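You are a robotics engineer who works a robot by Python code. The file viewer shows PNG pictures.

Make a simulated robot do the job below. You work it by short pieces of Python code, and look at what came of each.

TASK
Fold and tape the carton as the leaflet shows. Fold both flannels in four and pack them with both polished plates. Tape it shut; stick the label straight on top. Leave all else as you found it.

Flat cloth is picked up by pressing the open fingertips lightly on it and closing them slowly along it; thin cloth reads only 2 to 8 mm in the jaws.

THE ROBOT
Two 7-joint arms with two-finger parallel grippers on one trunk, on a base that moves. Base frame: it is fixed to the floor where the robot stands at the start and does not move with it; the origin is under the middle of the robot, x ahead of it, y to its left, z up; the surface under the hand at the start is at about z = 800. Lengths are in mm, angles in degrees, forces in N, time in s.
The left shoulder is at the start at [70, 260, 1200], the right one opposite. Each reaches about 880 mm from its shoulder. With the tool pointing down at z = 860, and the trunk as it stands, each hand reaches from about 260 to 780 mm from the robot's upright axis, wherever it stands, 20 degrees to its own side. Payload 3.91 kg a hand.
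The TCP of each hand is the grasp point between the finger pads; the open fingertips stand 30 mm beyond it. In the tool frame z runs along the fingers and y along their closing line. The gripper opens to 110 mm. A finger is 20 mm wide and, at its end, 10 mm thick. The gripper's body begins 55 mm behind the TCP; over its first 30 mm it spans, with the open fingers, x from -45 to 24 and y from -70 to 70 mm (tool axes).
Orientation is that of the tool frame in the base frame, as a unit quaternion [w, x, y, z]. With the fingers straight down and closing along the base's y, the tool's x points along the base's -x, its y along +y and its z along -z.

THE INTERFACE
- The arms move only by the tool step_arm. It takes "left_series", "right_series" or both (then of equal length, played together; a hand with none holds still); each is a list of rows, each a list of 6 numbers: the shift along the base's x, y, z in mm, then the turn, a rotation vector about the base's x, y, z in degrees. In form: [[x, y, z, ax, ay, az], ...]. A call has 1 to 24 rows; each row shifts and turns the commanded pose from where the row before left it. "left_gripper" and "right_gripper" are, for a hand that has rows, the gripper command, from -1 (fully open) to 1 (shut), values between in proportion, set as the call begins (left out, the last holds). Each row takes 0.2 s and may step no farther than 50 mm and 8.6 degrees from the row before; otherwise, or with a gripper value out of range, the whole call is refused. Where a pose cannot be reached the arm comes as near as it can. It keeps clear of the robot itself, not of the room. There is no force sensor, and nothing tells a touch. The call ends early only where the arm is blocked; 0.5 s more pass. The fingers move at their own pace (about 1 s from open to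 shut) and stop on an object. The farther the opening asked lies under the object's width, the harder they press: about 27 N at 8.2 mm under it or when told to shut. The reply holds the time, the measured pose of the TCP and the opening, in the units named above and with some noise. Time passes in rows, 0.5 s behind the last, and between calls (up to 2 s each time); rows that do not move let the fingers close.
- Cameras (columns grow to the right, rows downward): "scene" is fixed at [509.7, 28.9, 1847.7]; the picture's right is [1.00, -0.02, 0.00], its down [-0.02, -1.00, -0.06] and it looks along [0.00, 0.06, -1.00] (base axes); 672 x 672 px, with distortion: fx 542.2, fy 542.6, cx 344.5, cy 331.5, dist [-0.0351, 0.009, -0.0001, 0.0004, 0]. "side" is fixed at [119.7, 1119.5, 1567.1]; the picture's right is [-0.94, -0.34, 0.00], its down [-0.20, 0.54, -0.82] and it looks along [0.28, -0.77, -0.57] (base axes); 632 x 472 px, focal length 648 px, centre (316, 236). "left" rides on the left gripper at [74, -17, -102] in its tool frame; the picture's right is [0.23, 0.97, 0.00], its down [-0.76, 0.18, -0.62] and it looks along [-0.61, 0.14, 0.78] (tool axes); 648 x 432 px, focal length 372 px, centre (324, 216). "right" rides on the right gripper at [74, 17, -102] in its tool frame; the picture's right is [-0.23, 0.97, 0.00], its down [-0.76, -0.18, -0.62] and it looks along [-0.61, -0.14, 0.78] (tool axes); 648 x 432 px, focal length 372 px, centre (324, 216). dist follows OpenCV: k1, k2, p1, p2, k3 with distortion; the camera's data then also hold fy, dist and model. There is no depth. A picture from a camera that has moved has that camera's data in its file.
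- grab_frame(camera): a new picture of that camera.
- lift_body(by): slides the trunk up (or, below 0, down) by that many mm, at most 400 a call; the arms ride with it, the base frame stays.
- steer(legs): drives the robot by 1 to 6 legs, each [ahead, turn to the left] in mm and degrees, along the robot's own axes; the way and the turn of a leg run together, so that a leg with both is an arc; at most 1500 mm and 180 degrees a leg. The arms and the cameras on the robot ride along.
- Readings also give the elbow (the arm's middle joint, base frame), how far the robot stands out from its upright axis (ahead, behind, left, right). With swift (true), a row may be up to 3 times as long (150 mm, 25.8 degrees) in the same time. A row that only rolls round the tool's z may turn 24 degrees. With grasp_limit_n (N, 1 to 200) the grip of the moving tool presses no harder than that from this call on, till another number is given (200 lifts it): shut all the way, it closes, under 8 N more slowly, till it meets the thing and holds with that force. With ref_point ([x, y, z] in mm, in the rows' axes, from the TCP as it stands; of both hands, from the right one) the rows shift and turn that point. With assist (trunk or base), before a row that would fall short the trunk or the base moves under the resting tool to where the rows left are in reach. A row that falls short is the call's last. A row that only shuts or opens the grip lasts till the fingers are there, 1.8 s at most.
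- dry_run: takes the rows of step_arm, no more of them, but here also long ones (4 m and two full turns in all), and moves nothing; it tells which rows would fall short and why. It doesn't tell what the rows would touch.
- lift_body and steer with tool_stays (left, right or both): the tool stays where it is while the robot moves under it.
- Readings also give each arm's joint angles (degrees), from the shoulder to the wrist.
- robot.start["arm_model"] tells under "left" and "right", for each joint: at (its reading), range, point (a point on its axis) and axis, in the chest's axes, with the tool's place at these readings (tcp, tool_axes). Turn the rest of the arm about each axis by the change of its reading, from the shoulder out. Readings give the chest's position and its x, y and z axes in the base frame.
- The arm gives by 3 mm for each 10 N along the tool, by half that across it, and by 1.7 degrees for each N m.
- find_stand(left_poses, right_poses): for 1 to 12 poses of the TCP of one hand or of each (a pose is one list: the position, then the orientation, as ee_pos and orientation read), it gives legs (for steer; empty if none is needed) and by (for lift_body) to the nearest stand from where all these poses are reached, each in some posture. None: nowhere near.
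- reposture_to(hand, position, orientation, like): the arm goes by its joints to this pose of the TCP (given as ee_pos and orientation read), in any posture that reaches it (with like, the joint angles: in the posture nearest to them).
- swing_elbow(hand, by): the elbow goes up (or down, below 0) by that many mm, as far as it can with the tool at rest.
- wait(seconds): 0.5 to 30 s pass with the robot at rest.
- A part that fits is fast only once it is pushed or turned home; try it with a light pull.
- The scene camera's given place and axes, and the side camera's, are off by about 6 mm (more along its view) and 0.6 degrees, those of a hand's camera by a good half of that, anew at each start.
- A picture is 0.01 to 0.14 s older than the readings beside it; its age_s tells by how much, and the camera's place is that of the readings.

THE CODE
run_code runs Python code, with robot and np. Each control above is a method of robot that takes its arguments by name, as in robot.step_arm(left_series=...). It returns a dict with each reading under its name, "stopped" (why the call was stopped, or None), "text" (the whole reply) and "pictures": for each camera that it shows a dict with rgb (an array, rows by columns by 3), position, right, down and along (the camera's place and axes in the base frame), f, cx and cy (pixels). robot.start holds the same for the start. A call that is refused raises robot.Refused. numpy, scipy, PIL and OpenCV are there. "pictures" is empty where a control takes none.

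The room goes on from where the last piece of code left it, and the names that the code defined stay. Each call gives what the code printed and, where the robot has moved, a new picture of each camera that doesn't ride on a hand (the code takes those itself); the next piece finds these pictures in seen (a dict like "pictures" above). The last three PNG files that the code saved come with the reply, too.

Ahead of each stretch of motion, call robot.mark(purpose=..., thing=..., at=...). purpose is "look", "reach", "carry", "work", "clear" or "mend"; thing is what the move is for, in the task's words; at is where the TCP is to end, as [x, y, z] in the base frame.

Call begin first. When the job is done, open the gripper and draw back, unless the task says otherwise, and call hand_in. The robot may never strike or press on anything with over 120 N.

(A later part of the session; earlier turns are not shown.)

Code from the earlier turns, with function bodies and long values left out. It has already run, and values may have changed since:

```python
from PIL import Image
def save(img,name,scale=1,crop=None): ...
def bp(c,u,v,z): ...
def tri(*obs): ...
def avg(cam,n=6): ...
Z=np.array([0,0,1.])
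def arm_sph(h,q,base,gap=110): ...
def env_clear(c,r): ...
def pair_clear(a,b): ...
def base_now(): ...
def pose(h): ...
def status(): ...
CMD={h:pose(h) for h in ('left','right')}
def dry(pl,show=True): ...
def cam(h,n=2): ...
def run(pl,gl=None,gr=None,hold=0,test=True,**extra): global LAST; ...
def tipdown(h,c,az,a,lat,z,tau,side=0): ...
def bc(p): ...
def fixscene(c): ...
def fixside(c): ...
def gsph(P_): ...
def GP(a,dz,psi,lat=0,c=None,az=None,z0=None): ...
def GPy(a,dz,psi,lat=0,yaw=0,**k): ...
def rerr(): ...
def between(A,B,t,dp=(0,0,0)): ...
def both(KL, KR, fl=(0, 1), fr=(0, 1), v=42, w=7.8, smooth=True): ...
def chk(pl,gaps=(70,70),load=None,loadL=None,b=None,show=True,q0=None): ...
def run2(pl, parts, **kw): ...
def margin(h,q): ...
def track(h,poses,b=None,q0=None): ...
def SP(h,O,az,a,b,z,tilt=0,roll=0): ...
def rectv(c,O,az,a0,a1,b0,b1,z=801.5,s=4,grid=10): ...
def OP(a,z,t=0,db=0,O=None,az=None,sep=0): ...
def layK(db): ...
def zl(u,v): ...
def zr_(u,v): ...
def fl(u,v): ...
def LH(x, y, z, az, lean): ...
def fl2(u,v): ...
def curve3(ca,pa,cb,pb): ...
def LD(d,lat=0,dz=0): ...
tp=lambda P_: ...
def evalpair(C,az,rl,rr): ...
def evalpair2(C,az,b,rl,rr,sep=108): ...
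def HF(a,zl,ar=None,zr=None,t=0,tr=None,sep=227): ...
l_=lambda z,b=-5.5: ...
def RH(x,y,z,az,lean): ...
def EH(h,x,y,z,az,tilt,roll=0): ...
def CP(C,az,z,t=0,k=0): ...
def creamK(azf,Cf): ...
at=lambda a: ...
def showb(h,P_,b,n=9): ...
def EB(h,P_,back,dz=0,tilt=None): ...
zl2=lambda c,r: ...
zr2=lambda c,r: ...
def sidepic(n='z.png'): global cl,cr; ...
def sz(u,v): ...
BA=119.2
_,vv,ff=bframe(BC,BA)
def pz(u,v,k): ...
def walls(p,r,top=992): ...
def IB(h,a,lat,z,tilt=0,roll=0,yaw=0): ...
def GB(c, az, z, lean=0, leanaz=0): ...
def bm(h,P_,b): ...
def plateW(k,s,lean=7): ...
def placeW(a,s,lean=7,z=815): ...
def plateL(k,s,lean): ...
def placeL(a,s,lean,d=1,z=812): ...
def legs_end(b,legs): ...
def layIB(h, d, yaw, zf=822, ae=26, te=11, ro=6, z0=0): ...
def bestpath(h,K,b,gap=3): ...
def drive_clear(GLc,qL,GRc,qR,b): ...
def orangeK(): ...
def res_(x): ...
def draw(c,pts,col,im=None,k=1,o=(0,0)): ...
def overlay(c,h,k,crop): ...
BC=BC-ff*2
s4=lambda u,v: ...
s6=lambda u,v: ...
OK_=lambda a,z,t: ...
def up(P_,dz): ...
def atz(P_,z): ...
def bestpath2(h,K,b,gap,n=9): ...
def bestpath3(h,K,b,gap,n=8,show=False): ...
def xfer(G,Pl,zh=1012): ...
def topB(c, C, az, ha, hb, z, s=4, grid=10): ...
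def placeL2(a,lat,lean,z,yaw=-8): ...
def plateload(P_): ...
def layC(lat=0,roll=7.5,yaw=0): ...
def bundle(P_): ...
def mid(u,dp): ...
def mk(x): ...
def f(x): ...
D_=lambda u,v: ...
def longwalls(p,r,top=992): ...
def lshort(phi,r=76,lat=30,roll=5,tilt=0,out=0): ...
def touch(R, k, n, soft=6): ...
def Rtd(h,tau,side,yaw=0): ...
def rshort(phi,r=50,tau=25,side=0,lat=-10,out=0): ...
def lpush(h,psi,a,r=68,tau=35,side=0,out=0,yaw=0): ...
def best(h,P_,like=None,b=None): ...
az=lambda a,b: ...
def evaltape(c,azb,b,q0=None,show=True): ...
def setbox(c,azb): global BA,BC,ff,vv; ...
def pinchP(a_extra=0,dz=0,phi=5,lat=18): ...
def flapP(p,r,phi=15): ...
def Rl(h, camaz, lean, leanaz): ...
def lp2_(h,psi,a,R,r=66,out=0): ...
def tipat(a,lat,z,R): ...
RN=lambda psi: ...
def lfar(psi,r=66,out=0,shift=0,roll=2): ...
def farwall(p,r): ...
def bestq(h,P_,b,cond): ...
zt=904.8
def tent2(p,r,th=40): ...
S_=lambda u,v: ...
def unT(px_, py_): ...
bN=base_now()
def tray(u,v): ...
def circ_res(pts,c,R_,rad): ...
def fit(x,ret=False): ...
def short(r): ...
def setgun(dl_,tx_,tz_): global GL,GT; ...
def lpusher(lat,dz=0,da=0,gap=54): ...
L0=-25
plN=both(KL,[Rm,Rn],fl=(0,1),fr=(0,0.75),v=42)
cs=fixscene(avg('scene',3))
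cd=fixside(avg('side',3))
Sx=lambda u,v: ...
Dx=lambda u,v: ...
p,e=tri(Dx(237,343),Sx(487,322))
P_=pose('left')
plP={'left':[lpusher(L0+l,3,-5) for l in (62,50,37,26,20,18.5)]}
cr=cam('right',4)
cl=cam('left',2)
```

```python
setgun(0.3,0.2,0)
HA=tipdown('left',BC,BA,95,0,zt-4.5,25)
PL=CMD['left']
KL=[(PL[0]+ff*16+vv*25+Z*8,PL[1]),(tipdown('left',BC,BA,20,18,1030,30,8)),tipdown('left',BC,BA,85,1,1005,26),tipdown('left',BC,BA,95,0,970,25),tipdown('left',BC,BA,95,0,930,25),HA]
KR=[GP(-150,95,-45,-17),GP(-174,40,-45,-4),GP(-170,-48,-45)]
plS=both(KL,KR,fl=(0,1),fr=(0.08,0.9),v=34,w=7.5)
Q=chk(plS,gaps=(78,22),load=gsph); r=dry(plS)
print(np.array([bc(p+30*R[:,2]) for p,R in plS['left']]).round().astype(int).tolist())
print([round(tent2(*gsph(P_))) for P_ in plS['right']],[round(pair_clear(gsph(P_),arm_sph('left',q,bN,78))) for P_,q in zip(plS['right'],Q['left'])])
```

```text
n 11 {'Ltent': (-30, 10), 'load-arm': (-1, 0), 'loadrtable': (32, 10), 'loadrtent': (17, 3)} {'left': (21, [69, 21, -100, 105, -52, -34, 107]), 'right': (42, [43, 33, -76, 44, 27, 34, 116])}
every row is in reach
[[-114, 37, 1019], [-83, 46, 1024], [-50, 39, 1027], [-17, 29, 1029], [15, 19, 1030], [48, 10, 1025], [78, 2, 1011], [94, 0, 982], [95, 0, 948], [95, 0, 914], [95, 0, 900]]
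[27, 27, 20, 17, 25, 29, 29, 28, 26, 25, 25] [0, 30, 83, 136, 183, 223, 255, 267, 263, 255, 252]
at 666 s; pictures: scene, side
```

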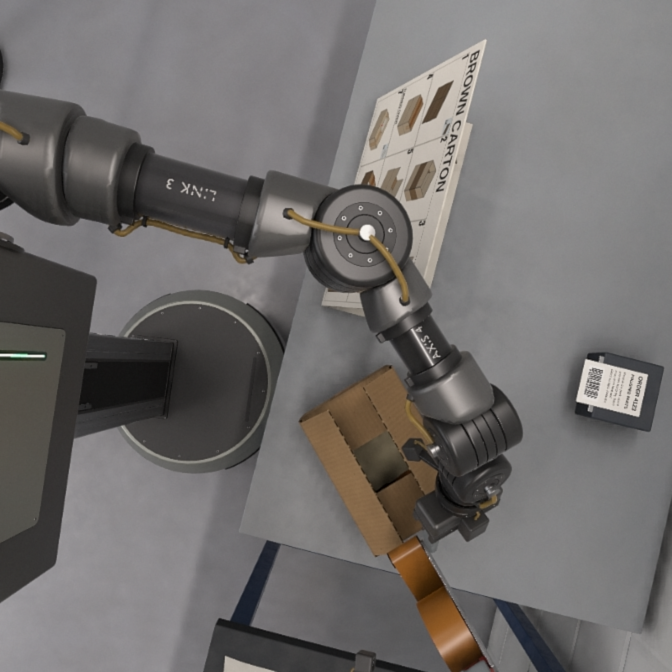

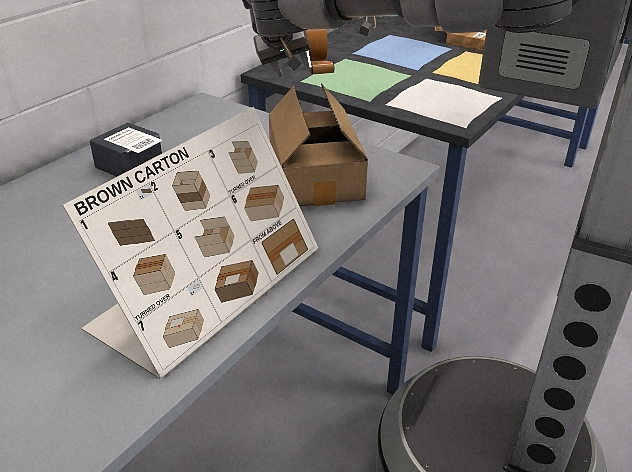

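```python
robot.mark(purpose='work',thing='long top flaps, held shut for taping',at=HA[0].tolist())
ok=run2(plS,[(2,None,None),(None,78,None)]); status(); rerr()
cr=cam('right',4); cl=cam('left',3); cs=fixscene(avg('scene',6)); cd=fixside(avg('side',3))
save(cr,'b.png',3,crop=(0,0,420,290)); save(cl,'l.png',2); Image.fromarray(topB(cs,BC-vv*60,BA,170,130,904.8,s=3)).save('t.png')
```

```text
err {'left': ([0.5, 1.8, 0.2], 0.5, 54.1), 'right': ([0.3, 0.9, 0.6], 0.1, 21.9)}
left joints allow a turn about the tool's z of: [300.0, -110.0]
right joints allow a turn about the tool's z of: [60.0, -300.0]
err {'left': ([-0.2, 1.3, 7.9], 0.8, 79.6), 'right': ([0.5, -0.6, 0.2], 0.2, 21.9)}
left joints allow a turn about the tool's z of: [300.0, -70.0]
right joints allow a turn about the tool's z of: [140.0, -330.0]
left [521.9 -37.3 935.4] z [0.21, -0.38, -0.9] x [-0.43, 0.79, -0.44] gap 79.6 q [71, 21, -102, 107, -50, -34, 108]
right [ 720.4 -422.4  958.6] z [0.88, 0.48, 0.0] x [-0.34, 0.62, -0.71] gap 21.9 q [43, 33, -75, 44, 26, 35, 115]
base [52.9, -14.5, -8.0, 1356.5] t 670.4
roller [-170.8    0.8  857. ] d(a,lat,z) [-0.8  0.8  0.2] rot(vv,ff,z) [-0.2 -0.  -0.1] gap 21.9
at 670 s; pictures: scene, side, b.png, l.png, t.png
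```

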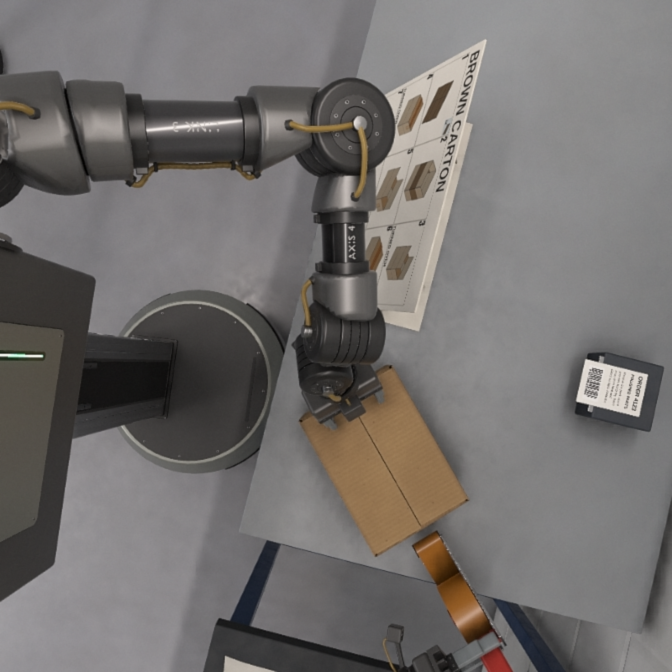

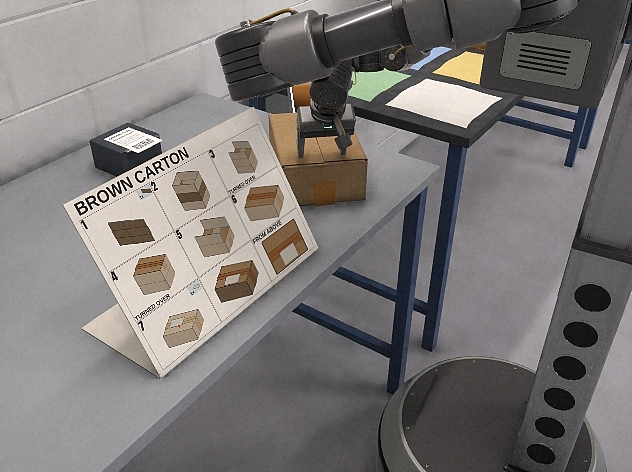

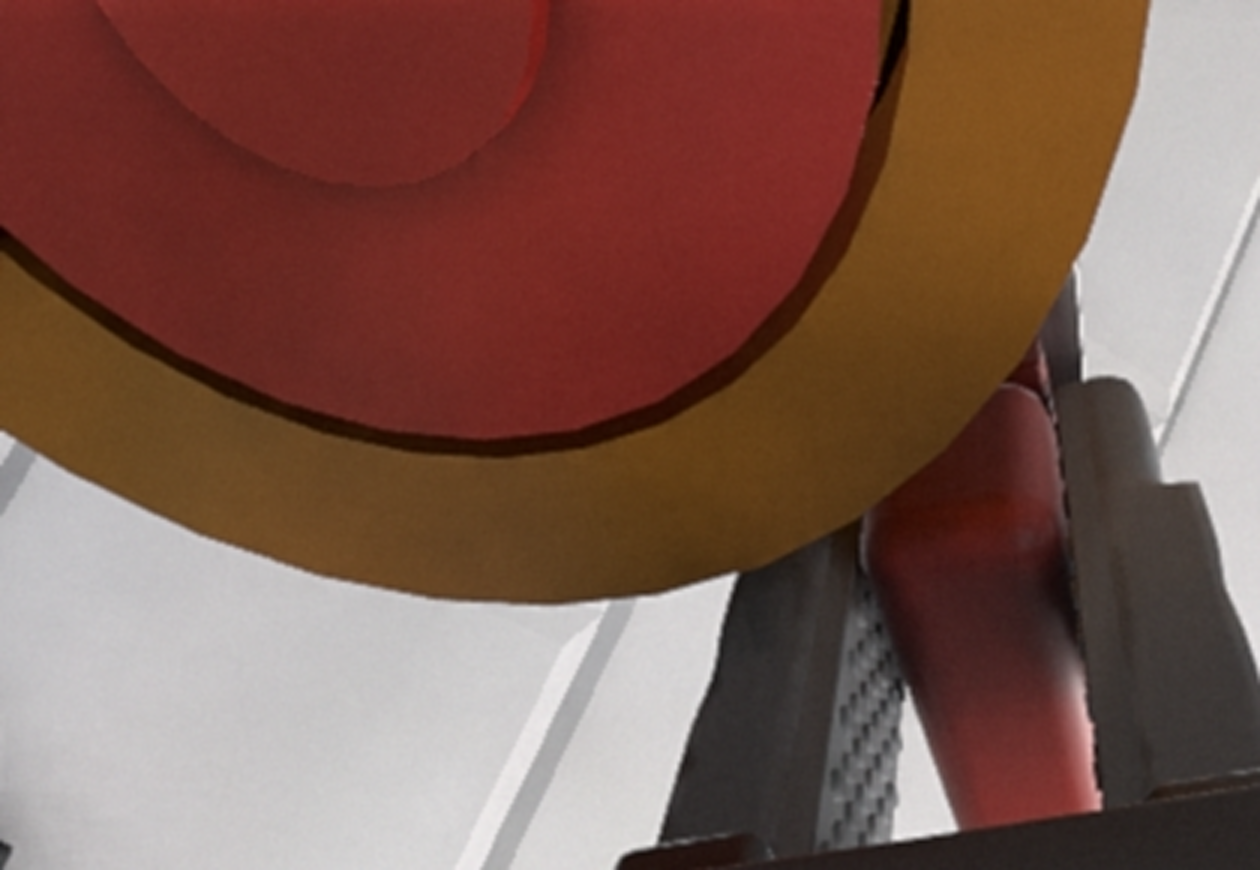

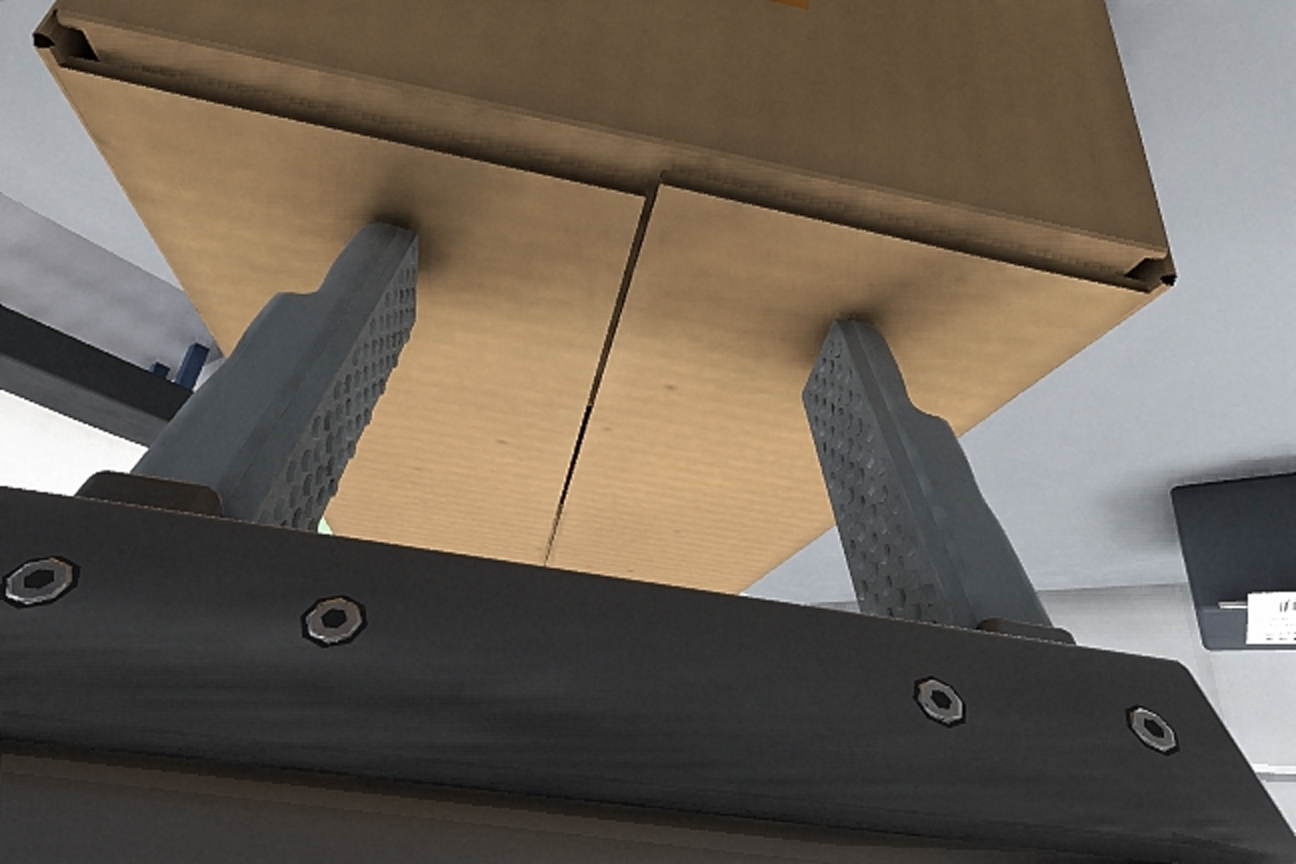

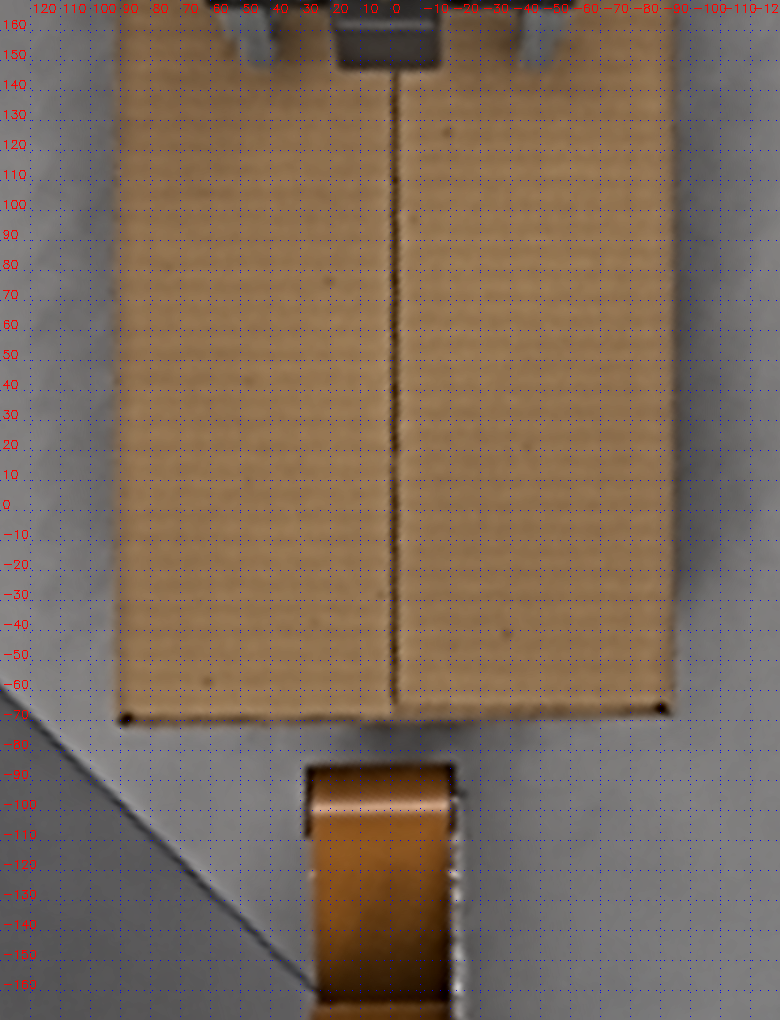

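```python
print('cam',bc(np.array(cs['position'])).round())
for nm,uv,z in [('seam near',(654,190),904.8),('seam far',(548,562),904.8),('flap end n',(62,68),904.8),('flap end n2',(644,197),904.8),('flap end f',(663,184),904.8),('flap end f2',(1153,293),904.8),('hinge a',(57,8),901),('hinge b',(1166,248),901)]:
    print(nm,bc(bp(cl,(uv[0]+.5)/2-.5,(uv[1]+.5)/2-.5,z)).round(1))
p,R=pose('left'); print('left tip',bc(p+30*R[:,2]).round(1),'low edge',bc(p+R@np.array([10,0,30.])).round(1))
Image.fromarray(topB(cl,BC+vv*90,BA,60,110,904.8,s=5)).save('t.png')
```

```text
cam [ 174.   30. 1834.]
seam near [129.   -0.7 904.8]
seam far [-102.     1.8  904.8]
flap end n [126.7 -89.6 904.8]
flap end n2 [127.   -2.  904.8]
flap end f [130.7   0.4 904.8]
flap end f2 [131.3  88.9 904.8]
hinge a [134.  -88.5 901. ]
hinge b [138.1  86.  901. ]
left tip [ 95.9   0.5 908.4] low edge [104.9   0.5 904. ]
at 670 s; pictures: t.png
```

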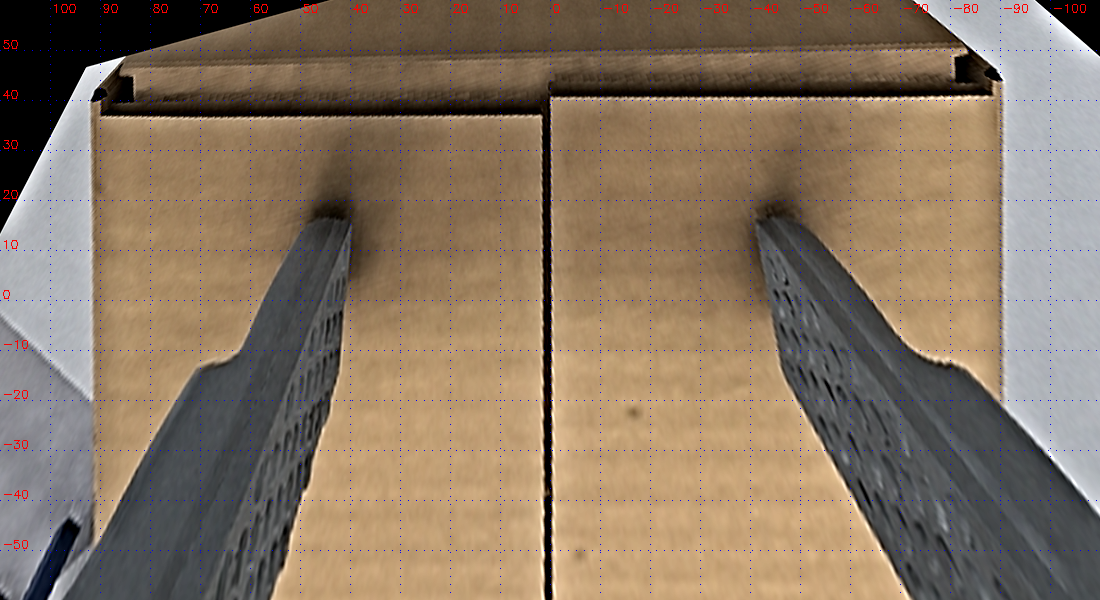

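```python
setgun(-0.5,0,0); LT=2.0
rerr()
robot.mark(purpose='work',thing='tape on the top seam',at=GP(138.5,-58,78)[0].tolist())
ok=run({'right':[GPy(-156,-49,-45,LT*0.6),GPy(-145,-50,-45,LT),GPy(-138.5,-50,-45,LT)]}); rerr()
cs=fixscene(avg('scene',4)); Image.fromarray(topB(cs,BC-vv*130,BA,90,110,904.8,s=4)).save('t.png')
```

```text
roller [-170.9   -1.7  857. ] d(a,lat,z) [-0.8  0.8  0.2] rot(vv,ff,z) [-0.2 -0.  -0.1] gap 21.9
err {'right': ([0.5, -2.3, 0.8], 0.5, 21.9)}
right joints allow a turn about the tool's z of: [330.0, -330.0]
roller [-141.7    1.7  854.3] d(a,lat,z) [-3.2 -0.3 -0.5] rot(vv,ff,z) [-0.1 -0.5 -0.1] gap 21.9
at 671 s; pictures: scene, side, t.png
```

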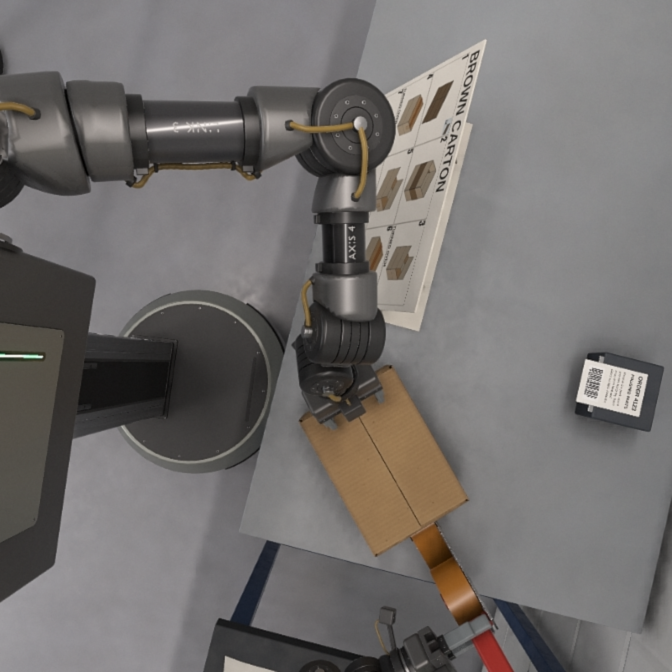

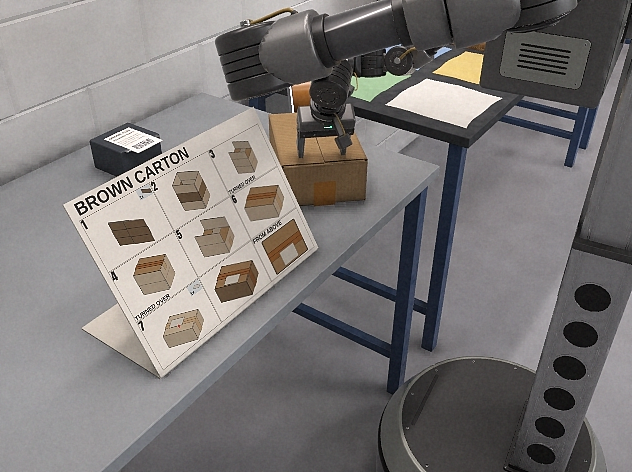

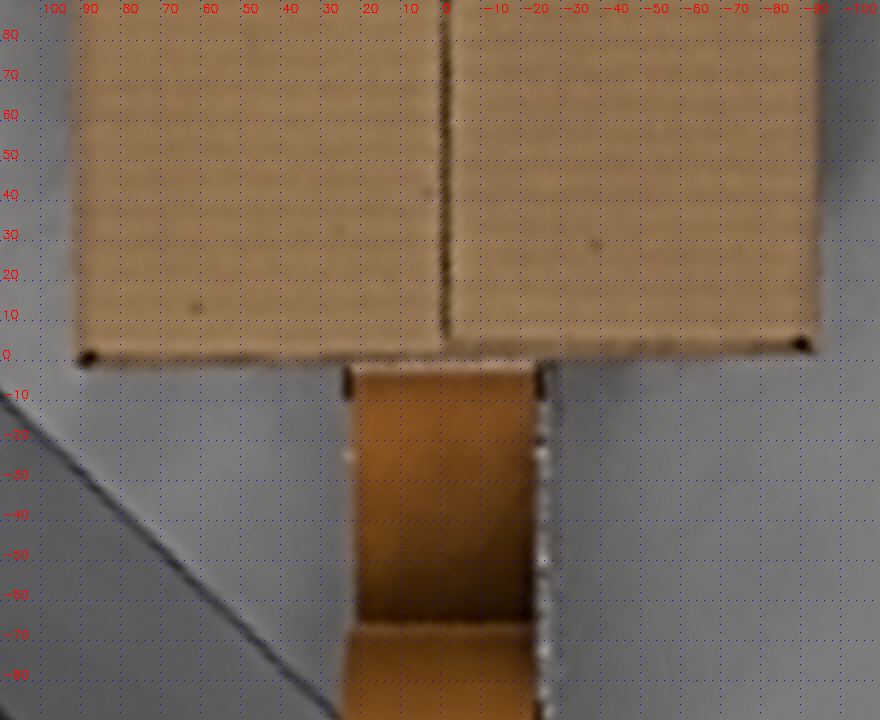

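```python
def trows(keys): return {'right':[GPy(*k) for k in keys]}
ks=[(-137.9,-44,-44,2.1),(-138,-32,-41,2.3),(-138.3,-19,-37,2.5),(-138.6,-9,-33,2.7),(-138.6,-3,-30,2.8),(-137.5,2,-27,2.9),(-134.8,5.8,-23,3),(-130.8,9,-19,3),(-124.5,10.1,-14,3),(-116,10.1,-9,3.1)]
ok=run(trows(ks)); rerr()
cs=fixscene(avg('scene',4)); Image.fromarray(topB(cs,BC-vv*100,BA,110,110,904.8,s=4)).save('t.png')
cl=cam('left',2); save(cl,'l.png',1.5)
```

```text
err {'right': ([-0.2, 0.9, 0.4], 0.2, 21.9)}
right joints allow a turn about the tool's z of: [110.0, -260.0]
roller [-114.4    3.4  915.6] d(a,lat,z) [1.6 0.3 0.7] rot(vv,ff,z) [-0.   0.2  0. ] gap 21.9
at 675 s; pictures: scene, side, t.png, l.png
```

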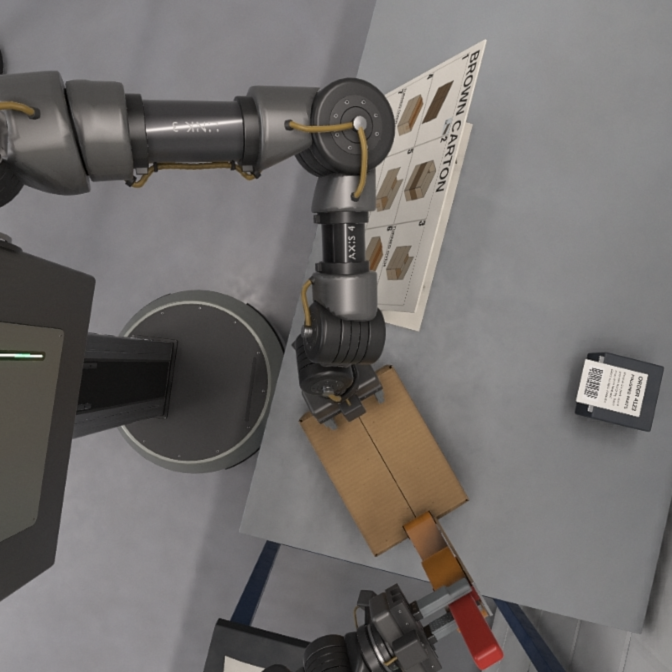

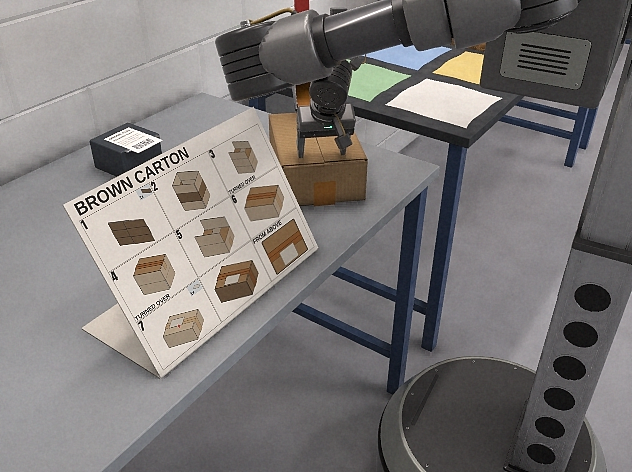

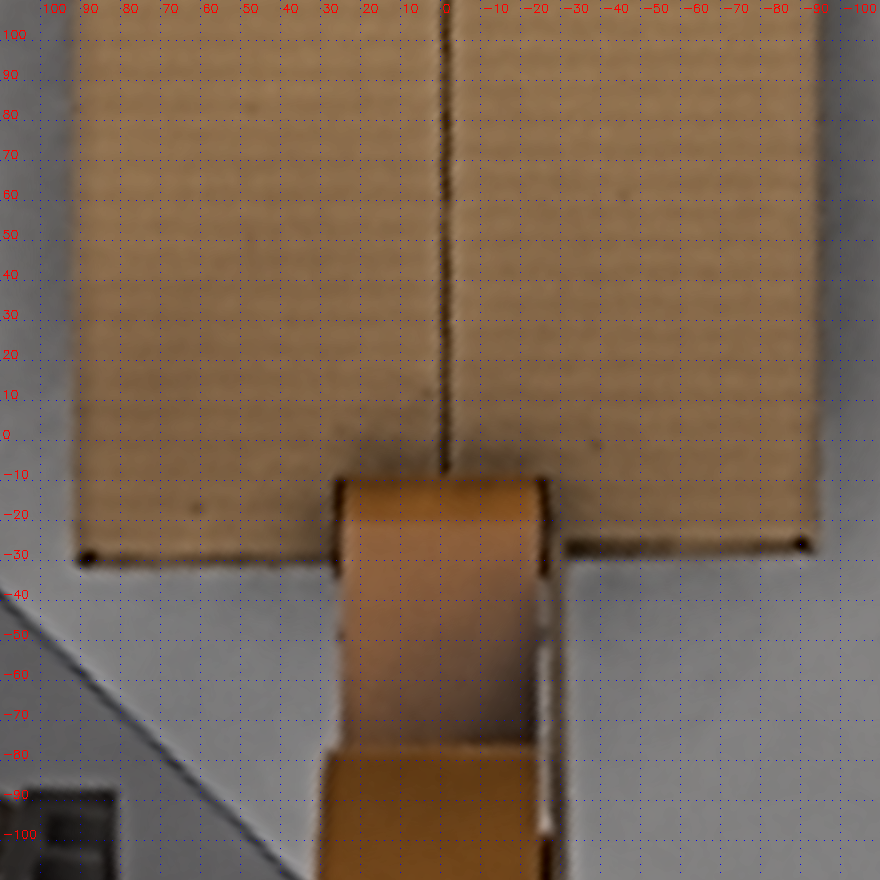

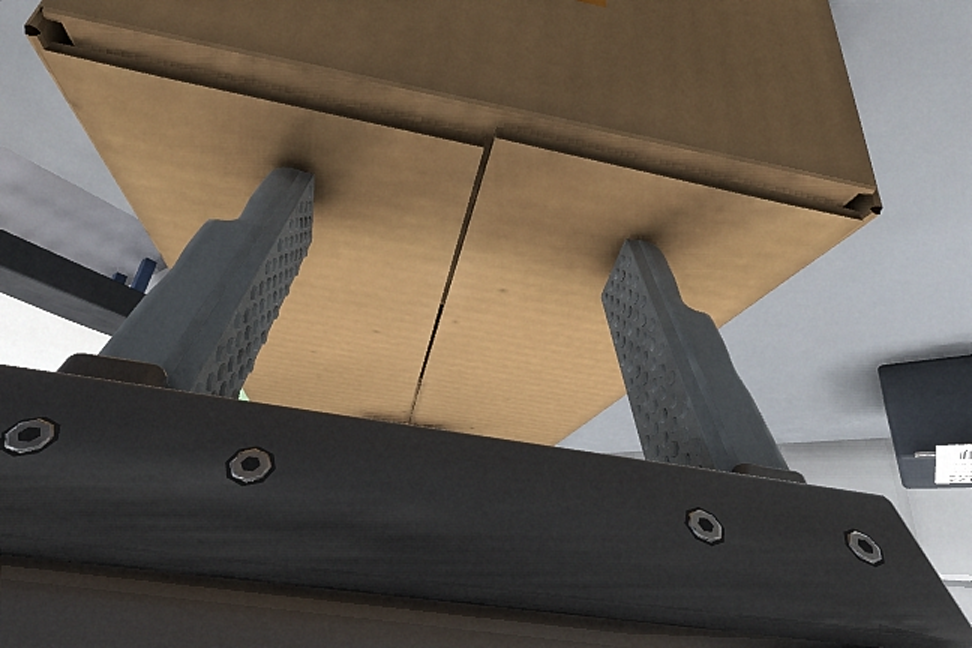

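```python
ks=[(-115,8.7,-8,3.2),(-106,8.6,-4,3.4),(-92,8.6,1,3.5),(-72,8.5,6,3.5),(-48,8.4,10,3.5),(-25,8.4,10,3.5)]
ok=run(trows(ks)); rerr()
cs=fixscene(avg('scene',4)); Image.fromarray(topB(cs,BC-vv*60,BA,110,110,904.8,s=4)).save('t.png')
cl=cam('left',2); save(cl,'l.png',1.5)
```

```text
err {'right': ([-1.0, 1.0, 0.8], 0.4, 21.9)}
right joints allow a turn about the tool's z of: [150.0, -210.0]
roller [-24.1   3.8 914.1] d(a,lat,z) [0.9 0.3 0.9] rot(vv,ff,z) [-0.2 -0.2  0.2] gap 21.9
at 676 s; pictures: scene, side, t.png, l.png
```

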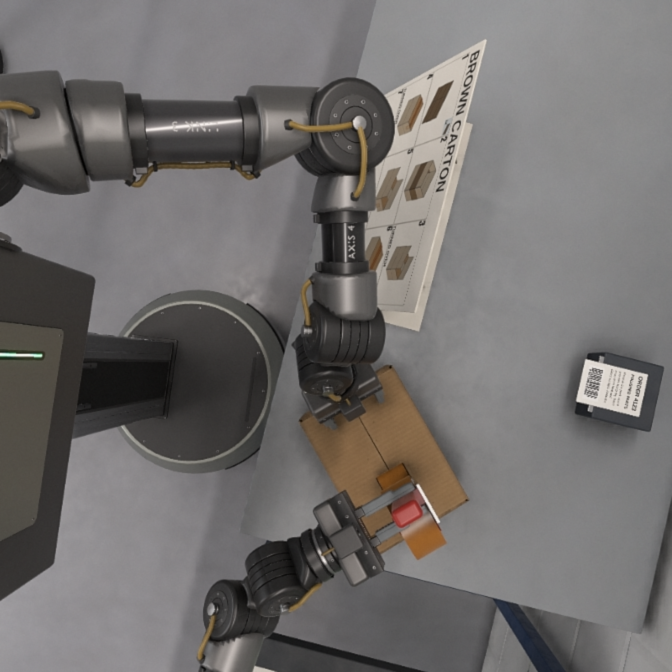

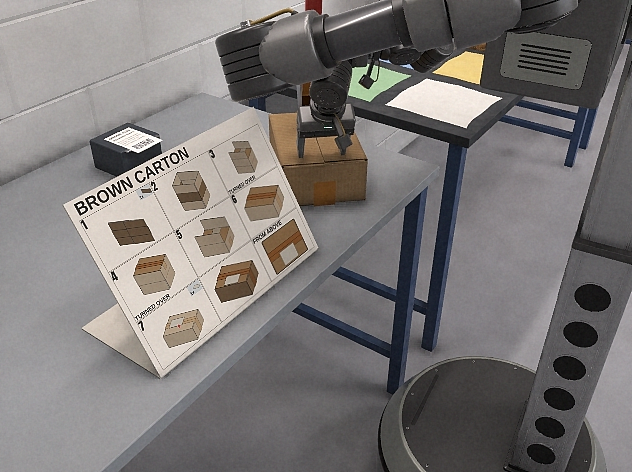

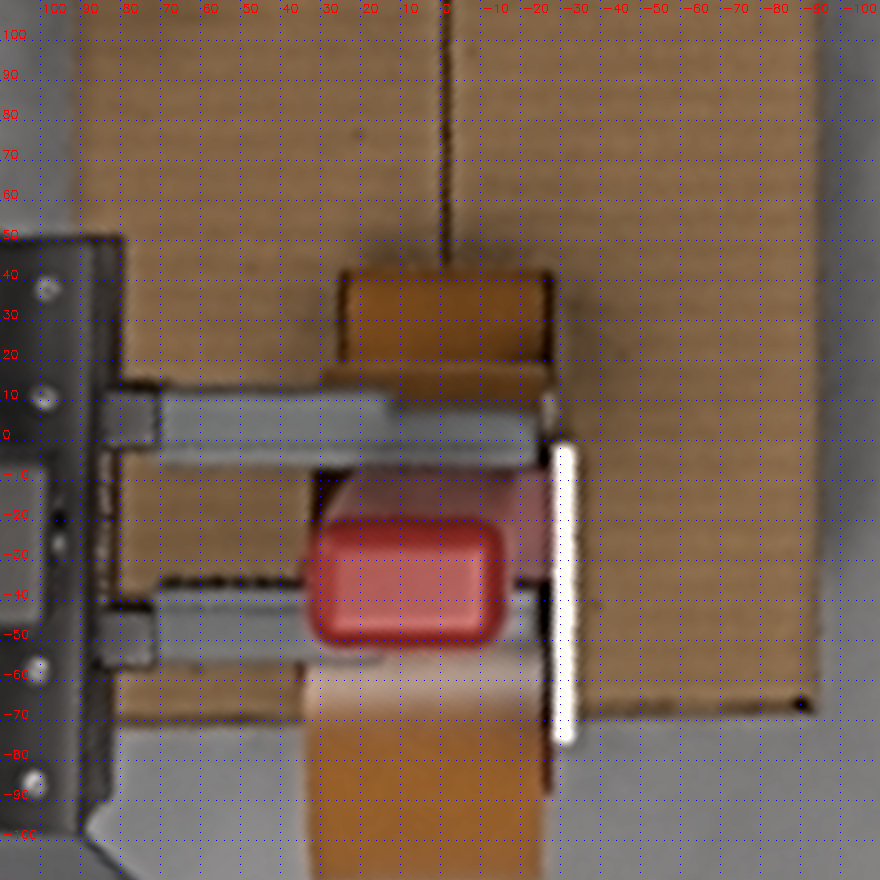

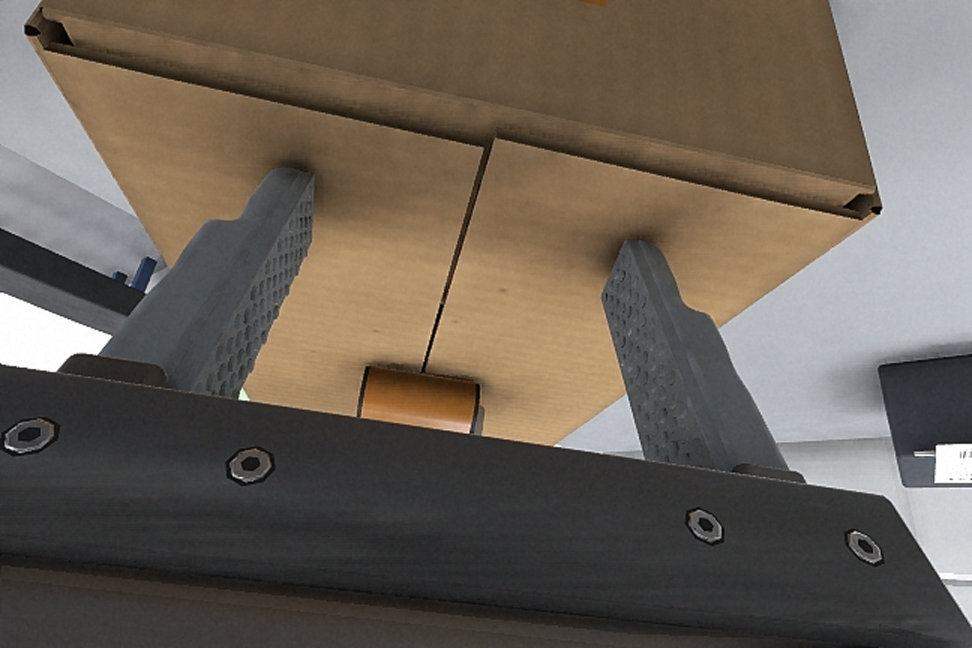

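```python
cd=fixside(avg('side',8)); save(cd,'d.png',8,crop=(260,85,380,185))
cr=cam('right',3); save(cr,'r.png',1.5)
cs=fixscene(avg('scene',8)); save(cs,'s.png',7,crop=(350,450,480,580))
```

```text
at 676 s; pictures: d.png, r.png, s.png
```

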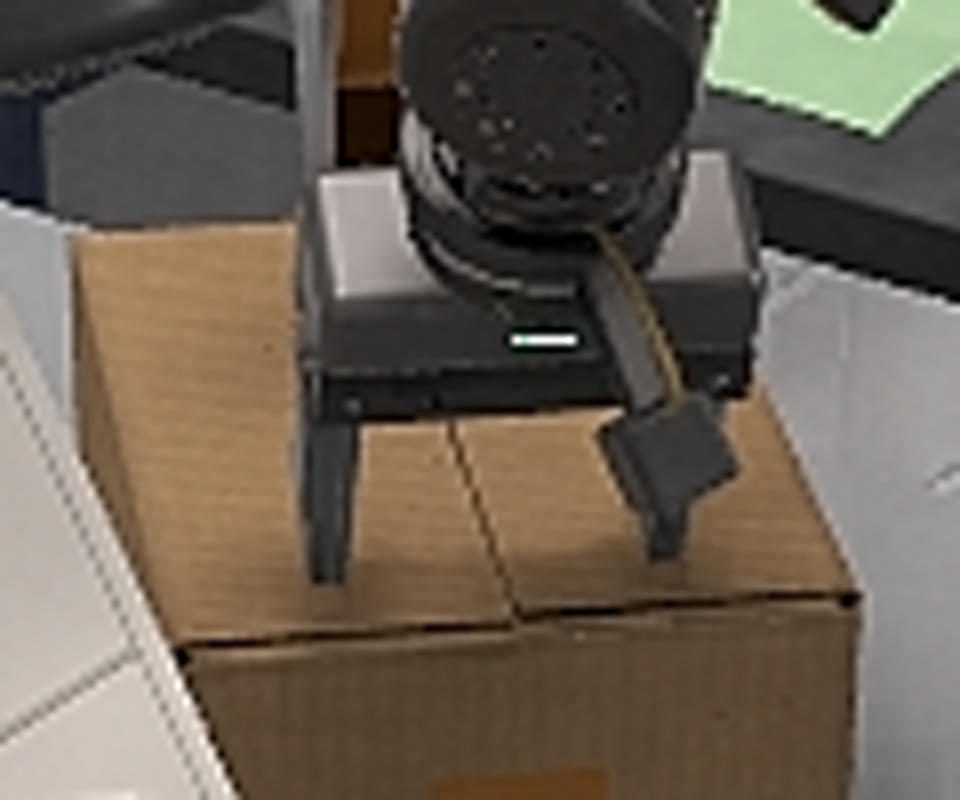

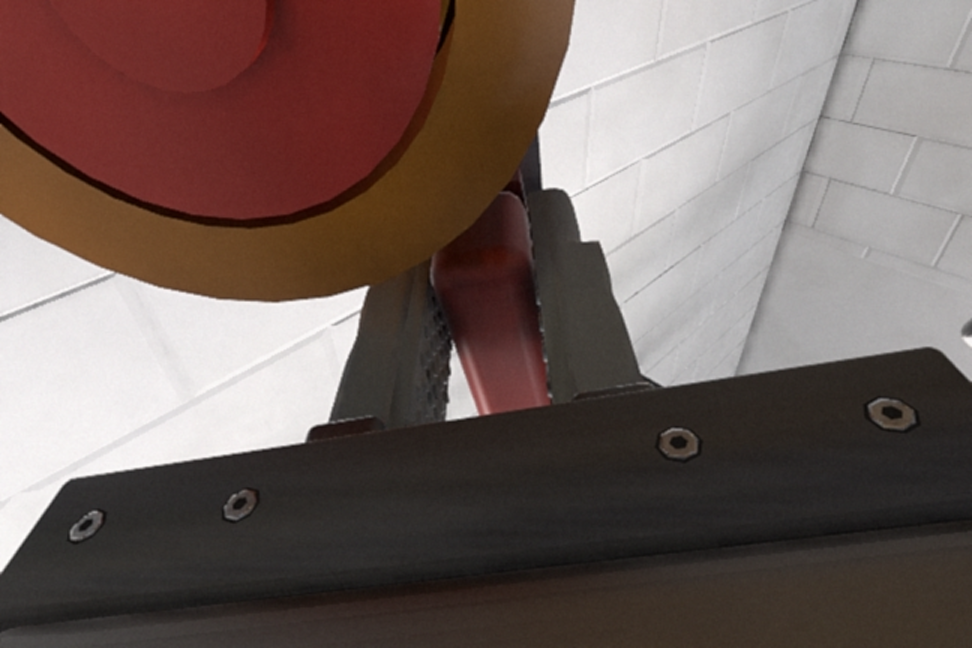

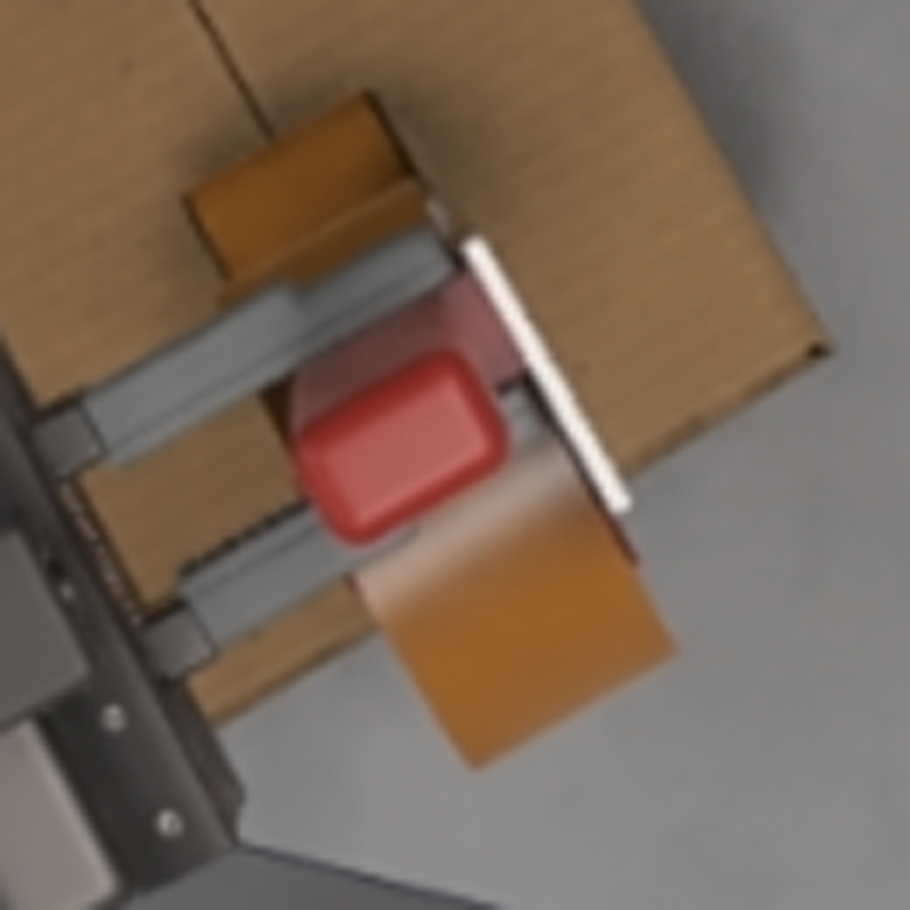

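```python
ks=[(-22,7.1,10,3.5),(-5,7.1,10,3.5),(20,7.1,10,3.5),(40,7.1,10,3.5),(48,7.1,10,3.5)]
ok=run(trows(ks)); rerr()
cs=fixscene(avg('scene',6)); Image.fromarray(topB(cs,BC-vv*40,BA,120,110,904.8,s=4)).save('t.png')
cl=cam('left',2); save(cl,'l.png',1.5); status()
```

```text
err {'right': ([0.1, -0.4, 2.1], 0.4, 21.9)}
right joints allow a turn about the tool's z of: [160.0, -190.0]
roller [ 47.1   4.1 914.1] d(a,lat,z) [-0.9  0.6  2.2] rot(vv,ff,z) [-0.2 -0.2  0.2] gap 21.9
left [521.9 -37.3 935.4] z [0.21, -0.38, -0.9] x [-0.43, 0.79, -0.44] gap 79.4 q [71, 21, -102, 106, -50, -34, 108]
right [ 547.6  -98.7 1097.8] z [0.88, 0.48, 0.01] x [0.1, -0.15, -0.98] gap 21.9 q [42, 28, -96, 118, 51, -30, 16]
base [52.1, -14.3, -8.0, 1355.9] t 677.8
at 678 s; pictures: scene, side, t.png, l.png
```

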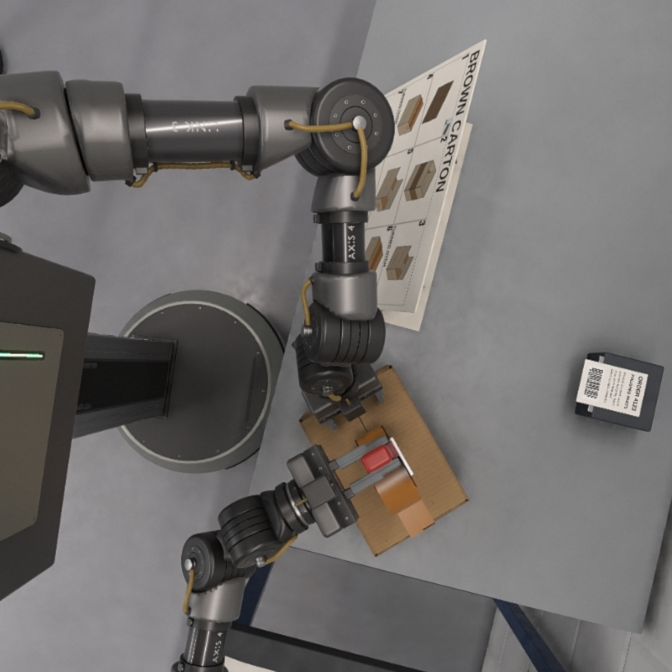

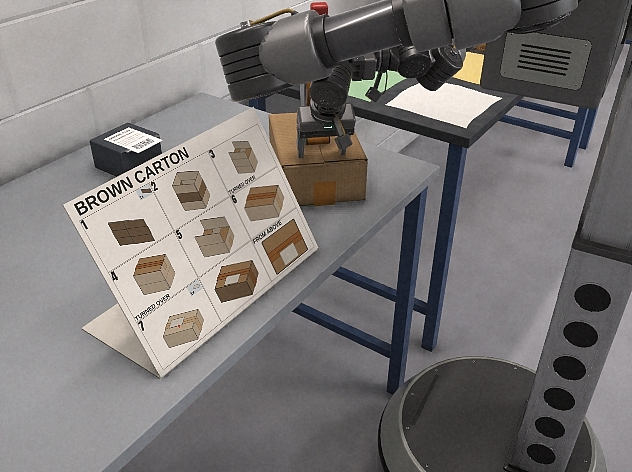

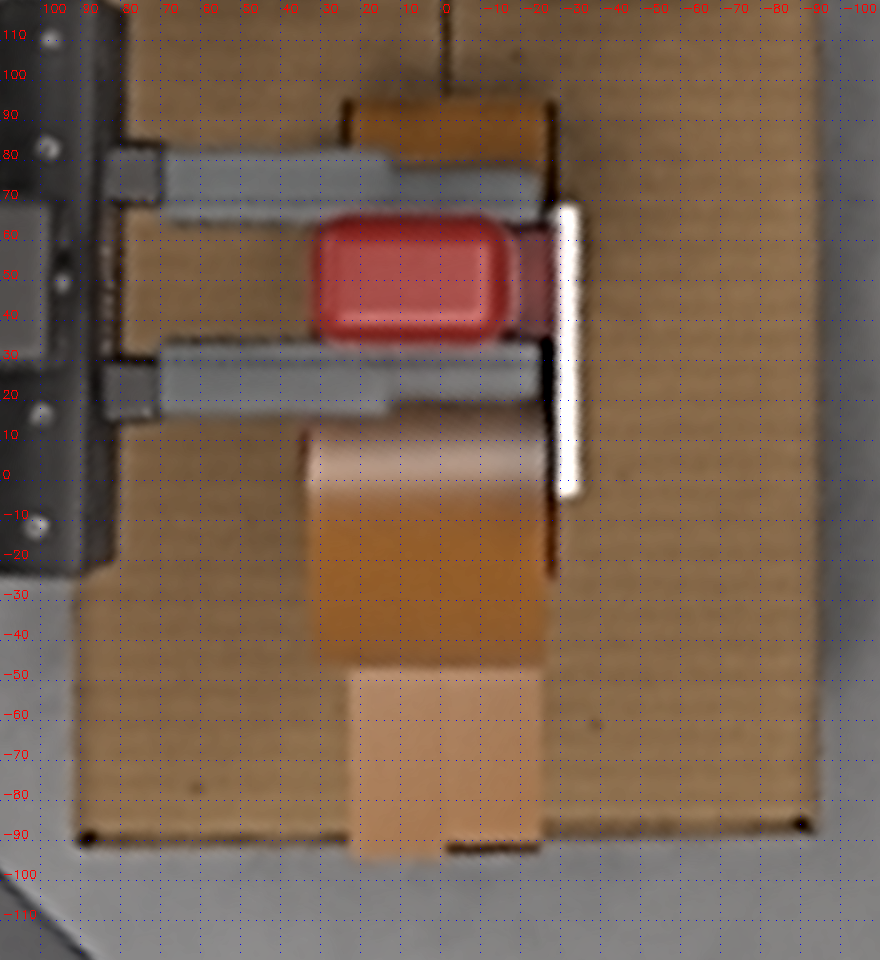

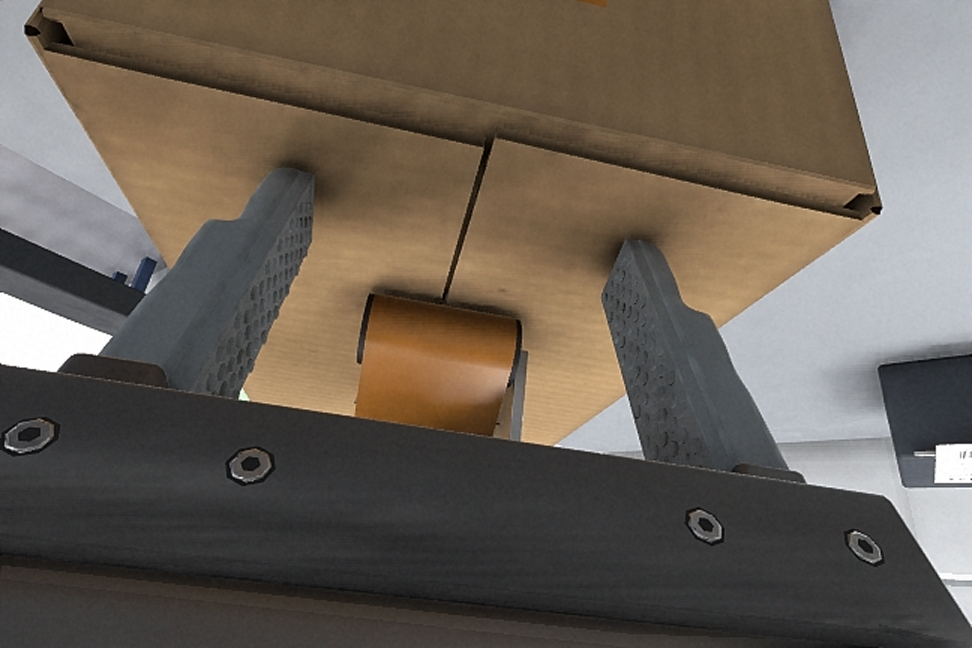

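```python
bN=base_now()
EK=[(70,7.2,12,3.5),(100,7.2,16,3.2),(118,7.2,24,3),(128,7.2,30,3),(135,6,38,3),(140,3,45,3),(140,-15,60,3),(140,-40,74,3),(140,-58,78,3),(170,-60,55,3),(205,-60,30,3),(245,-60,8,3)]
EP=[GPy(*k) for k in EK]; QE,E=track('right',EP,bN); print(short(dry({'right':EP},False)))
SR=[(np.r_[gsph(P_)[0],arm_sph('right',q,bN,22)[0]],np.r_[gsph(P_)[1],arm_sph('right',q,bN,22)[1]]) for P_,q in zip(EP,QE)]
for a in (62,35):
  for tau in (3,-12):
    for side in (38,28,20):
        HB=tipdown('left',BC,BA,a,66,zt+3,tau,side)
        Q,E=track('left',[between(CMD['left'],HB,u) for u in np.linspace(.1,1,8)],bN)
        s=arm_sph('left',Q[-1],bN,0); print(a,tau,side,round(E.max()),round(margin('left',Q[-1])),Q[-1].round(),[round(pair_clear(s,x)) for x in SR],round(env_clear(*s)['leaflet']))
```

```text
row 3, 4, 5, 6, 7, 8, 9, 10, 11, 12 (row 3: the arm would meet the other arm; short by 46.0 mm and 8.0 de
62 3 38 0 10 [  76.   -9. -137.   23.  -55.   71.   86.] [22, 26, -10, -15, 9, 42, 69, 78, 86, 92, 63, 25] 37
62 3 28 0 15 [  78.   -2. -112.   38.  -69.   37.   81.] [19, 21, 20, 24, 35, 48, 60, 77, 85, 78, 67, 59] 38
62 3 20 0 16 [  78.    3. -105.   52.  -68.   20.   88.] [2, 5, 4, 9, 22, 37, 44, 70, 85, 67, 54, 56] 45
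62 -12 38 38 0 [  84.   -5. -147.   46.  -21.   70.  120.] [4, 7, 17, 26, 41, 53, 61, 74, 85, 90, 78, 76] 47
62 -12 28 19 0 [  83.  -12. -147.   38.  -44.   66.  104.] [8, 6, 11, 21, 42, 52, 63, 75, 84, 94, 80, 65] 61
62 -12 20 2 0 [  81.  -17. -147.   31.  -58.   60.   94.] [1, -1, -3, 10, 42, 48, 67, 77, 85, 95, 80, 56] 68
35 3 38 0 0 [  74.  -12. -147.   17.  -37.   79.  103.] [28, 8, -33, -35, -6, 31, 87, 102, 109, 105, 51, 7] 63
35 3 28 0 11 [  77.  -12. -128.   23.  -64.   54.   82.] [24, 11, -14, -10, 21, 57, 70, 96, 108, 91, 78, 34] 63
35 3 20 0 15 [  78.   -5. -109.   39.  -69.   27.   84.] [9, 3, 11, 20, 37, 41, 57, 86, 103, 81, 67, 57] 68
35 -12 38 52 0 [  77.  -14. -147.   21.  -40.   83.  104.] [7, -2, -26, -20, 14, 51, 78, 104, 114, 104, 72, 25] 74
35 -12 28 40 0 [  78.  -19. -147.   21.  -58.   73.   91.] [-8, -20, -26, -10, 28, 44, 69, 95, 104, 98, 82, 35] 82
35 -12 20 29 0 [  86.  -15. -147.   41.  -43.   59.  111.] [-15, -14, 9, 25, 29, 39, 67, 95, 103, 99, 82, 80] 92
at 678 s; pictures: scene, side
```

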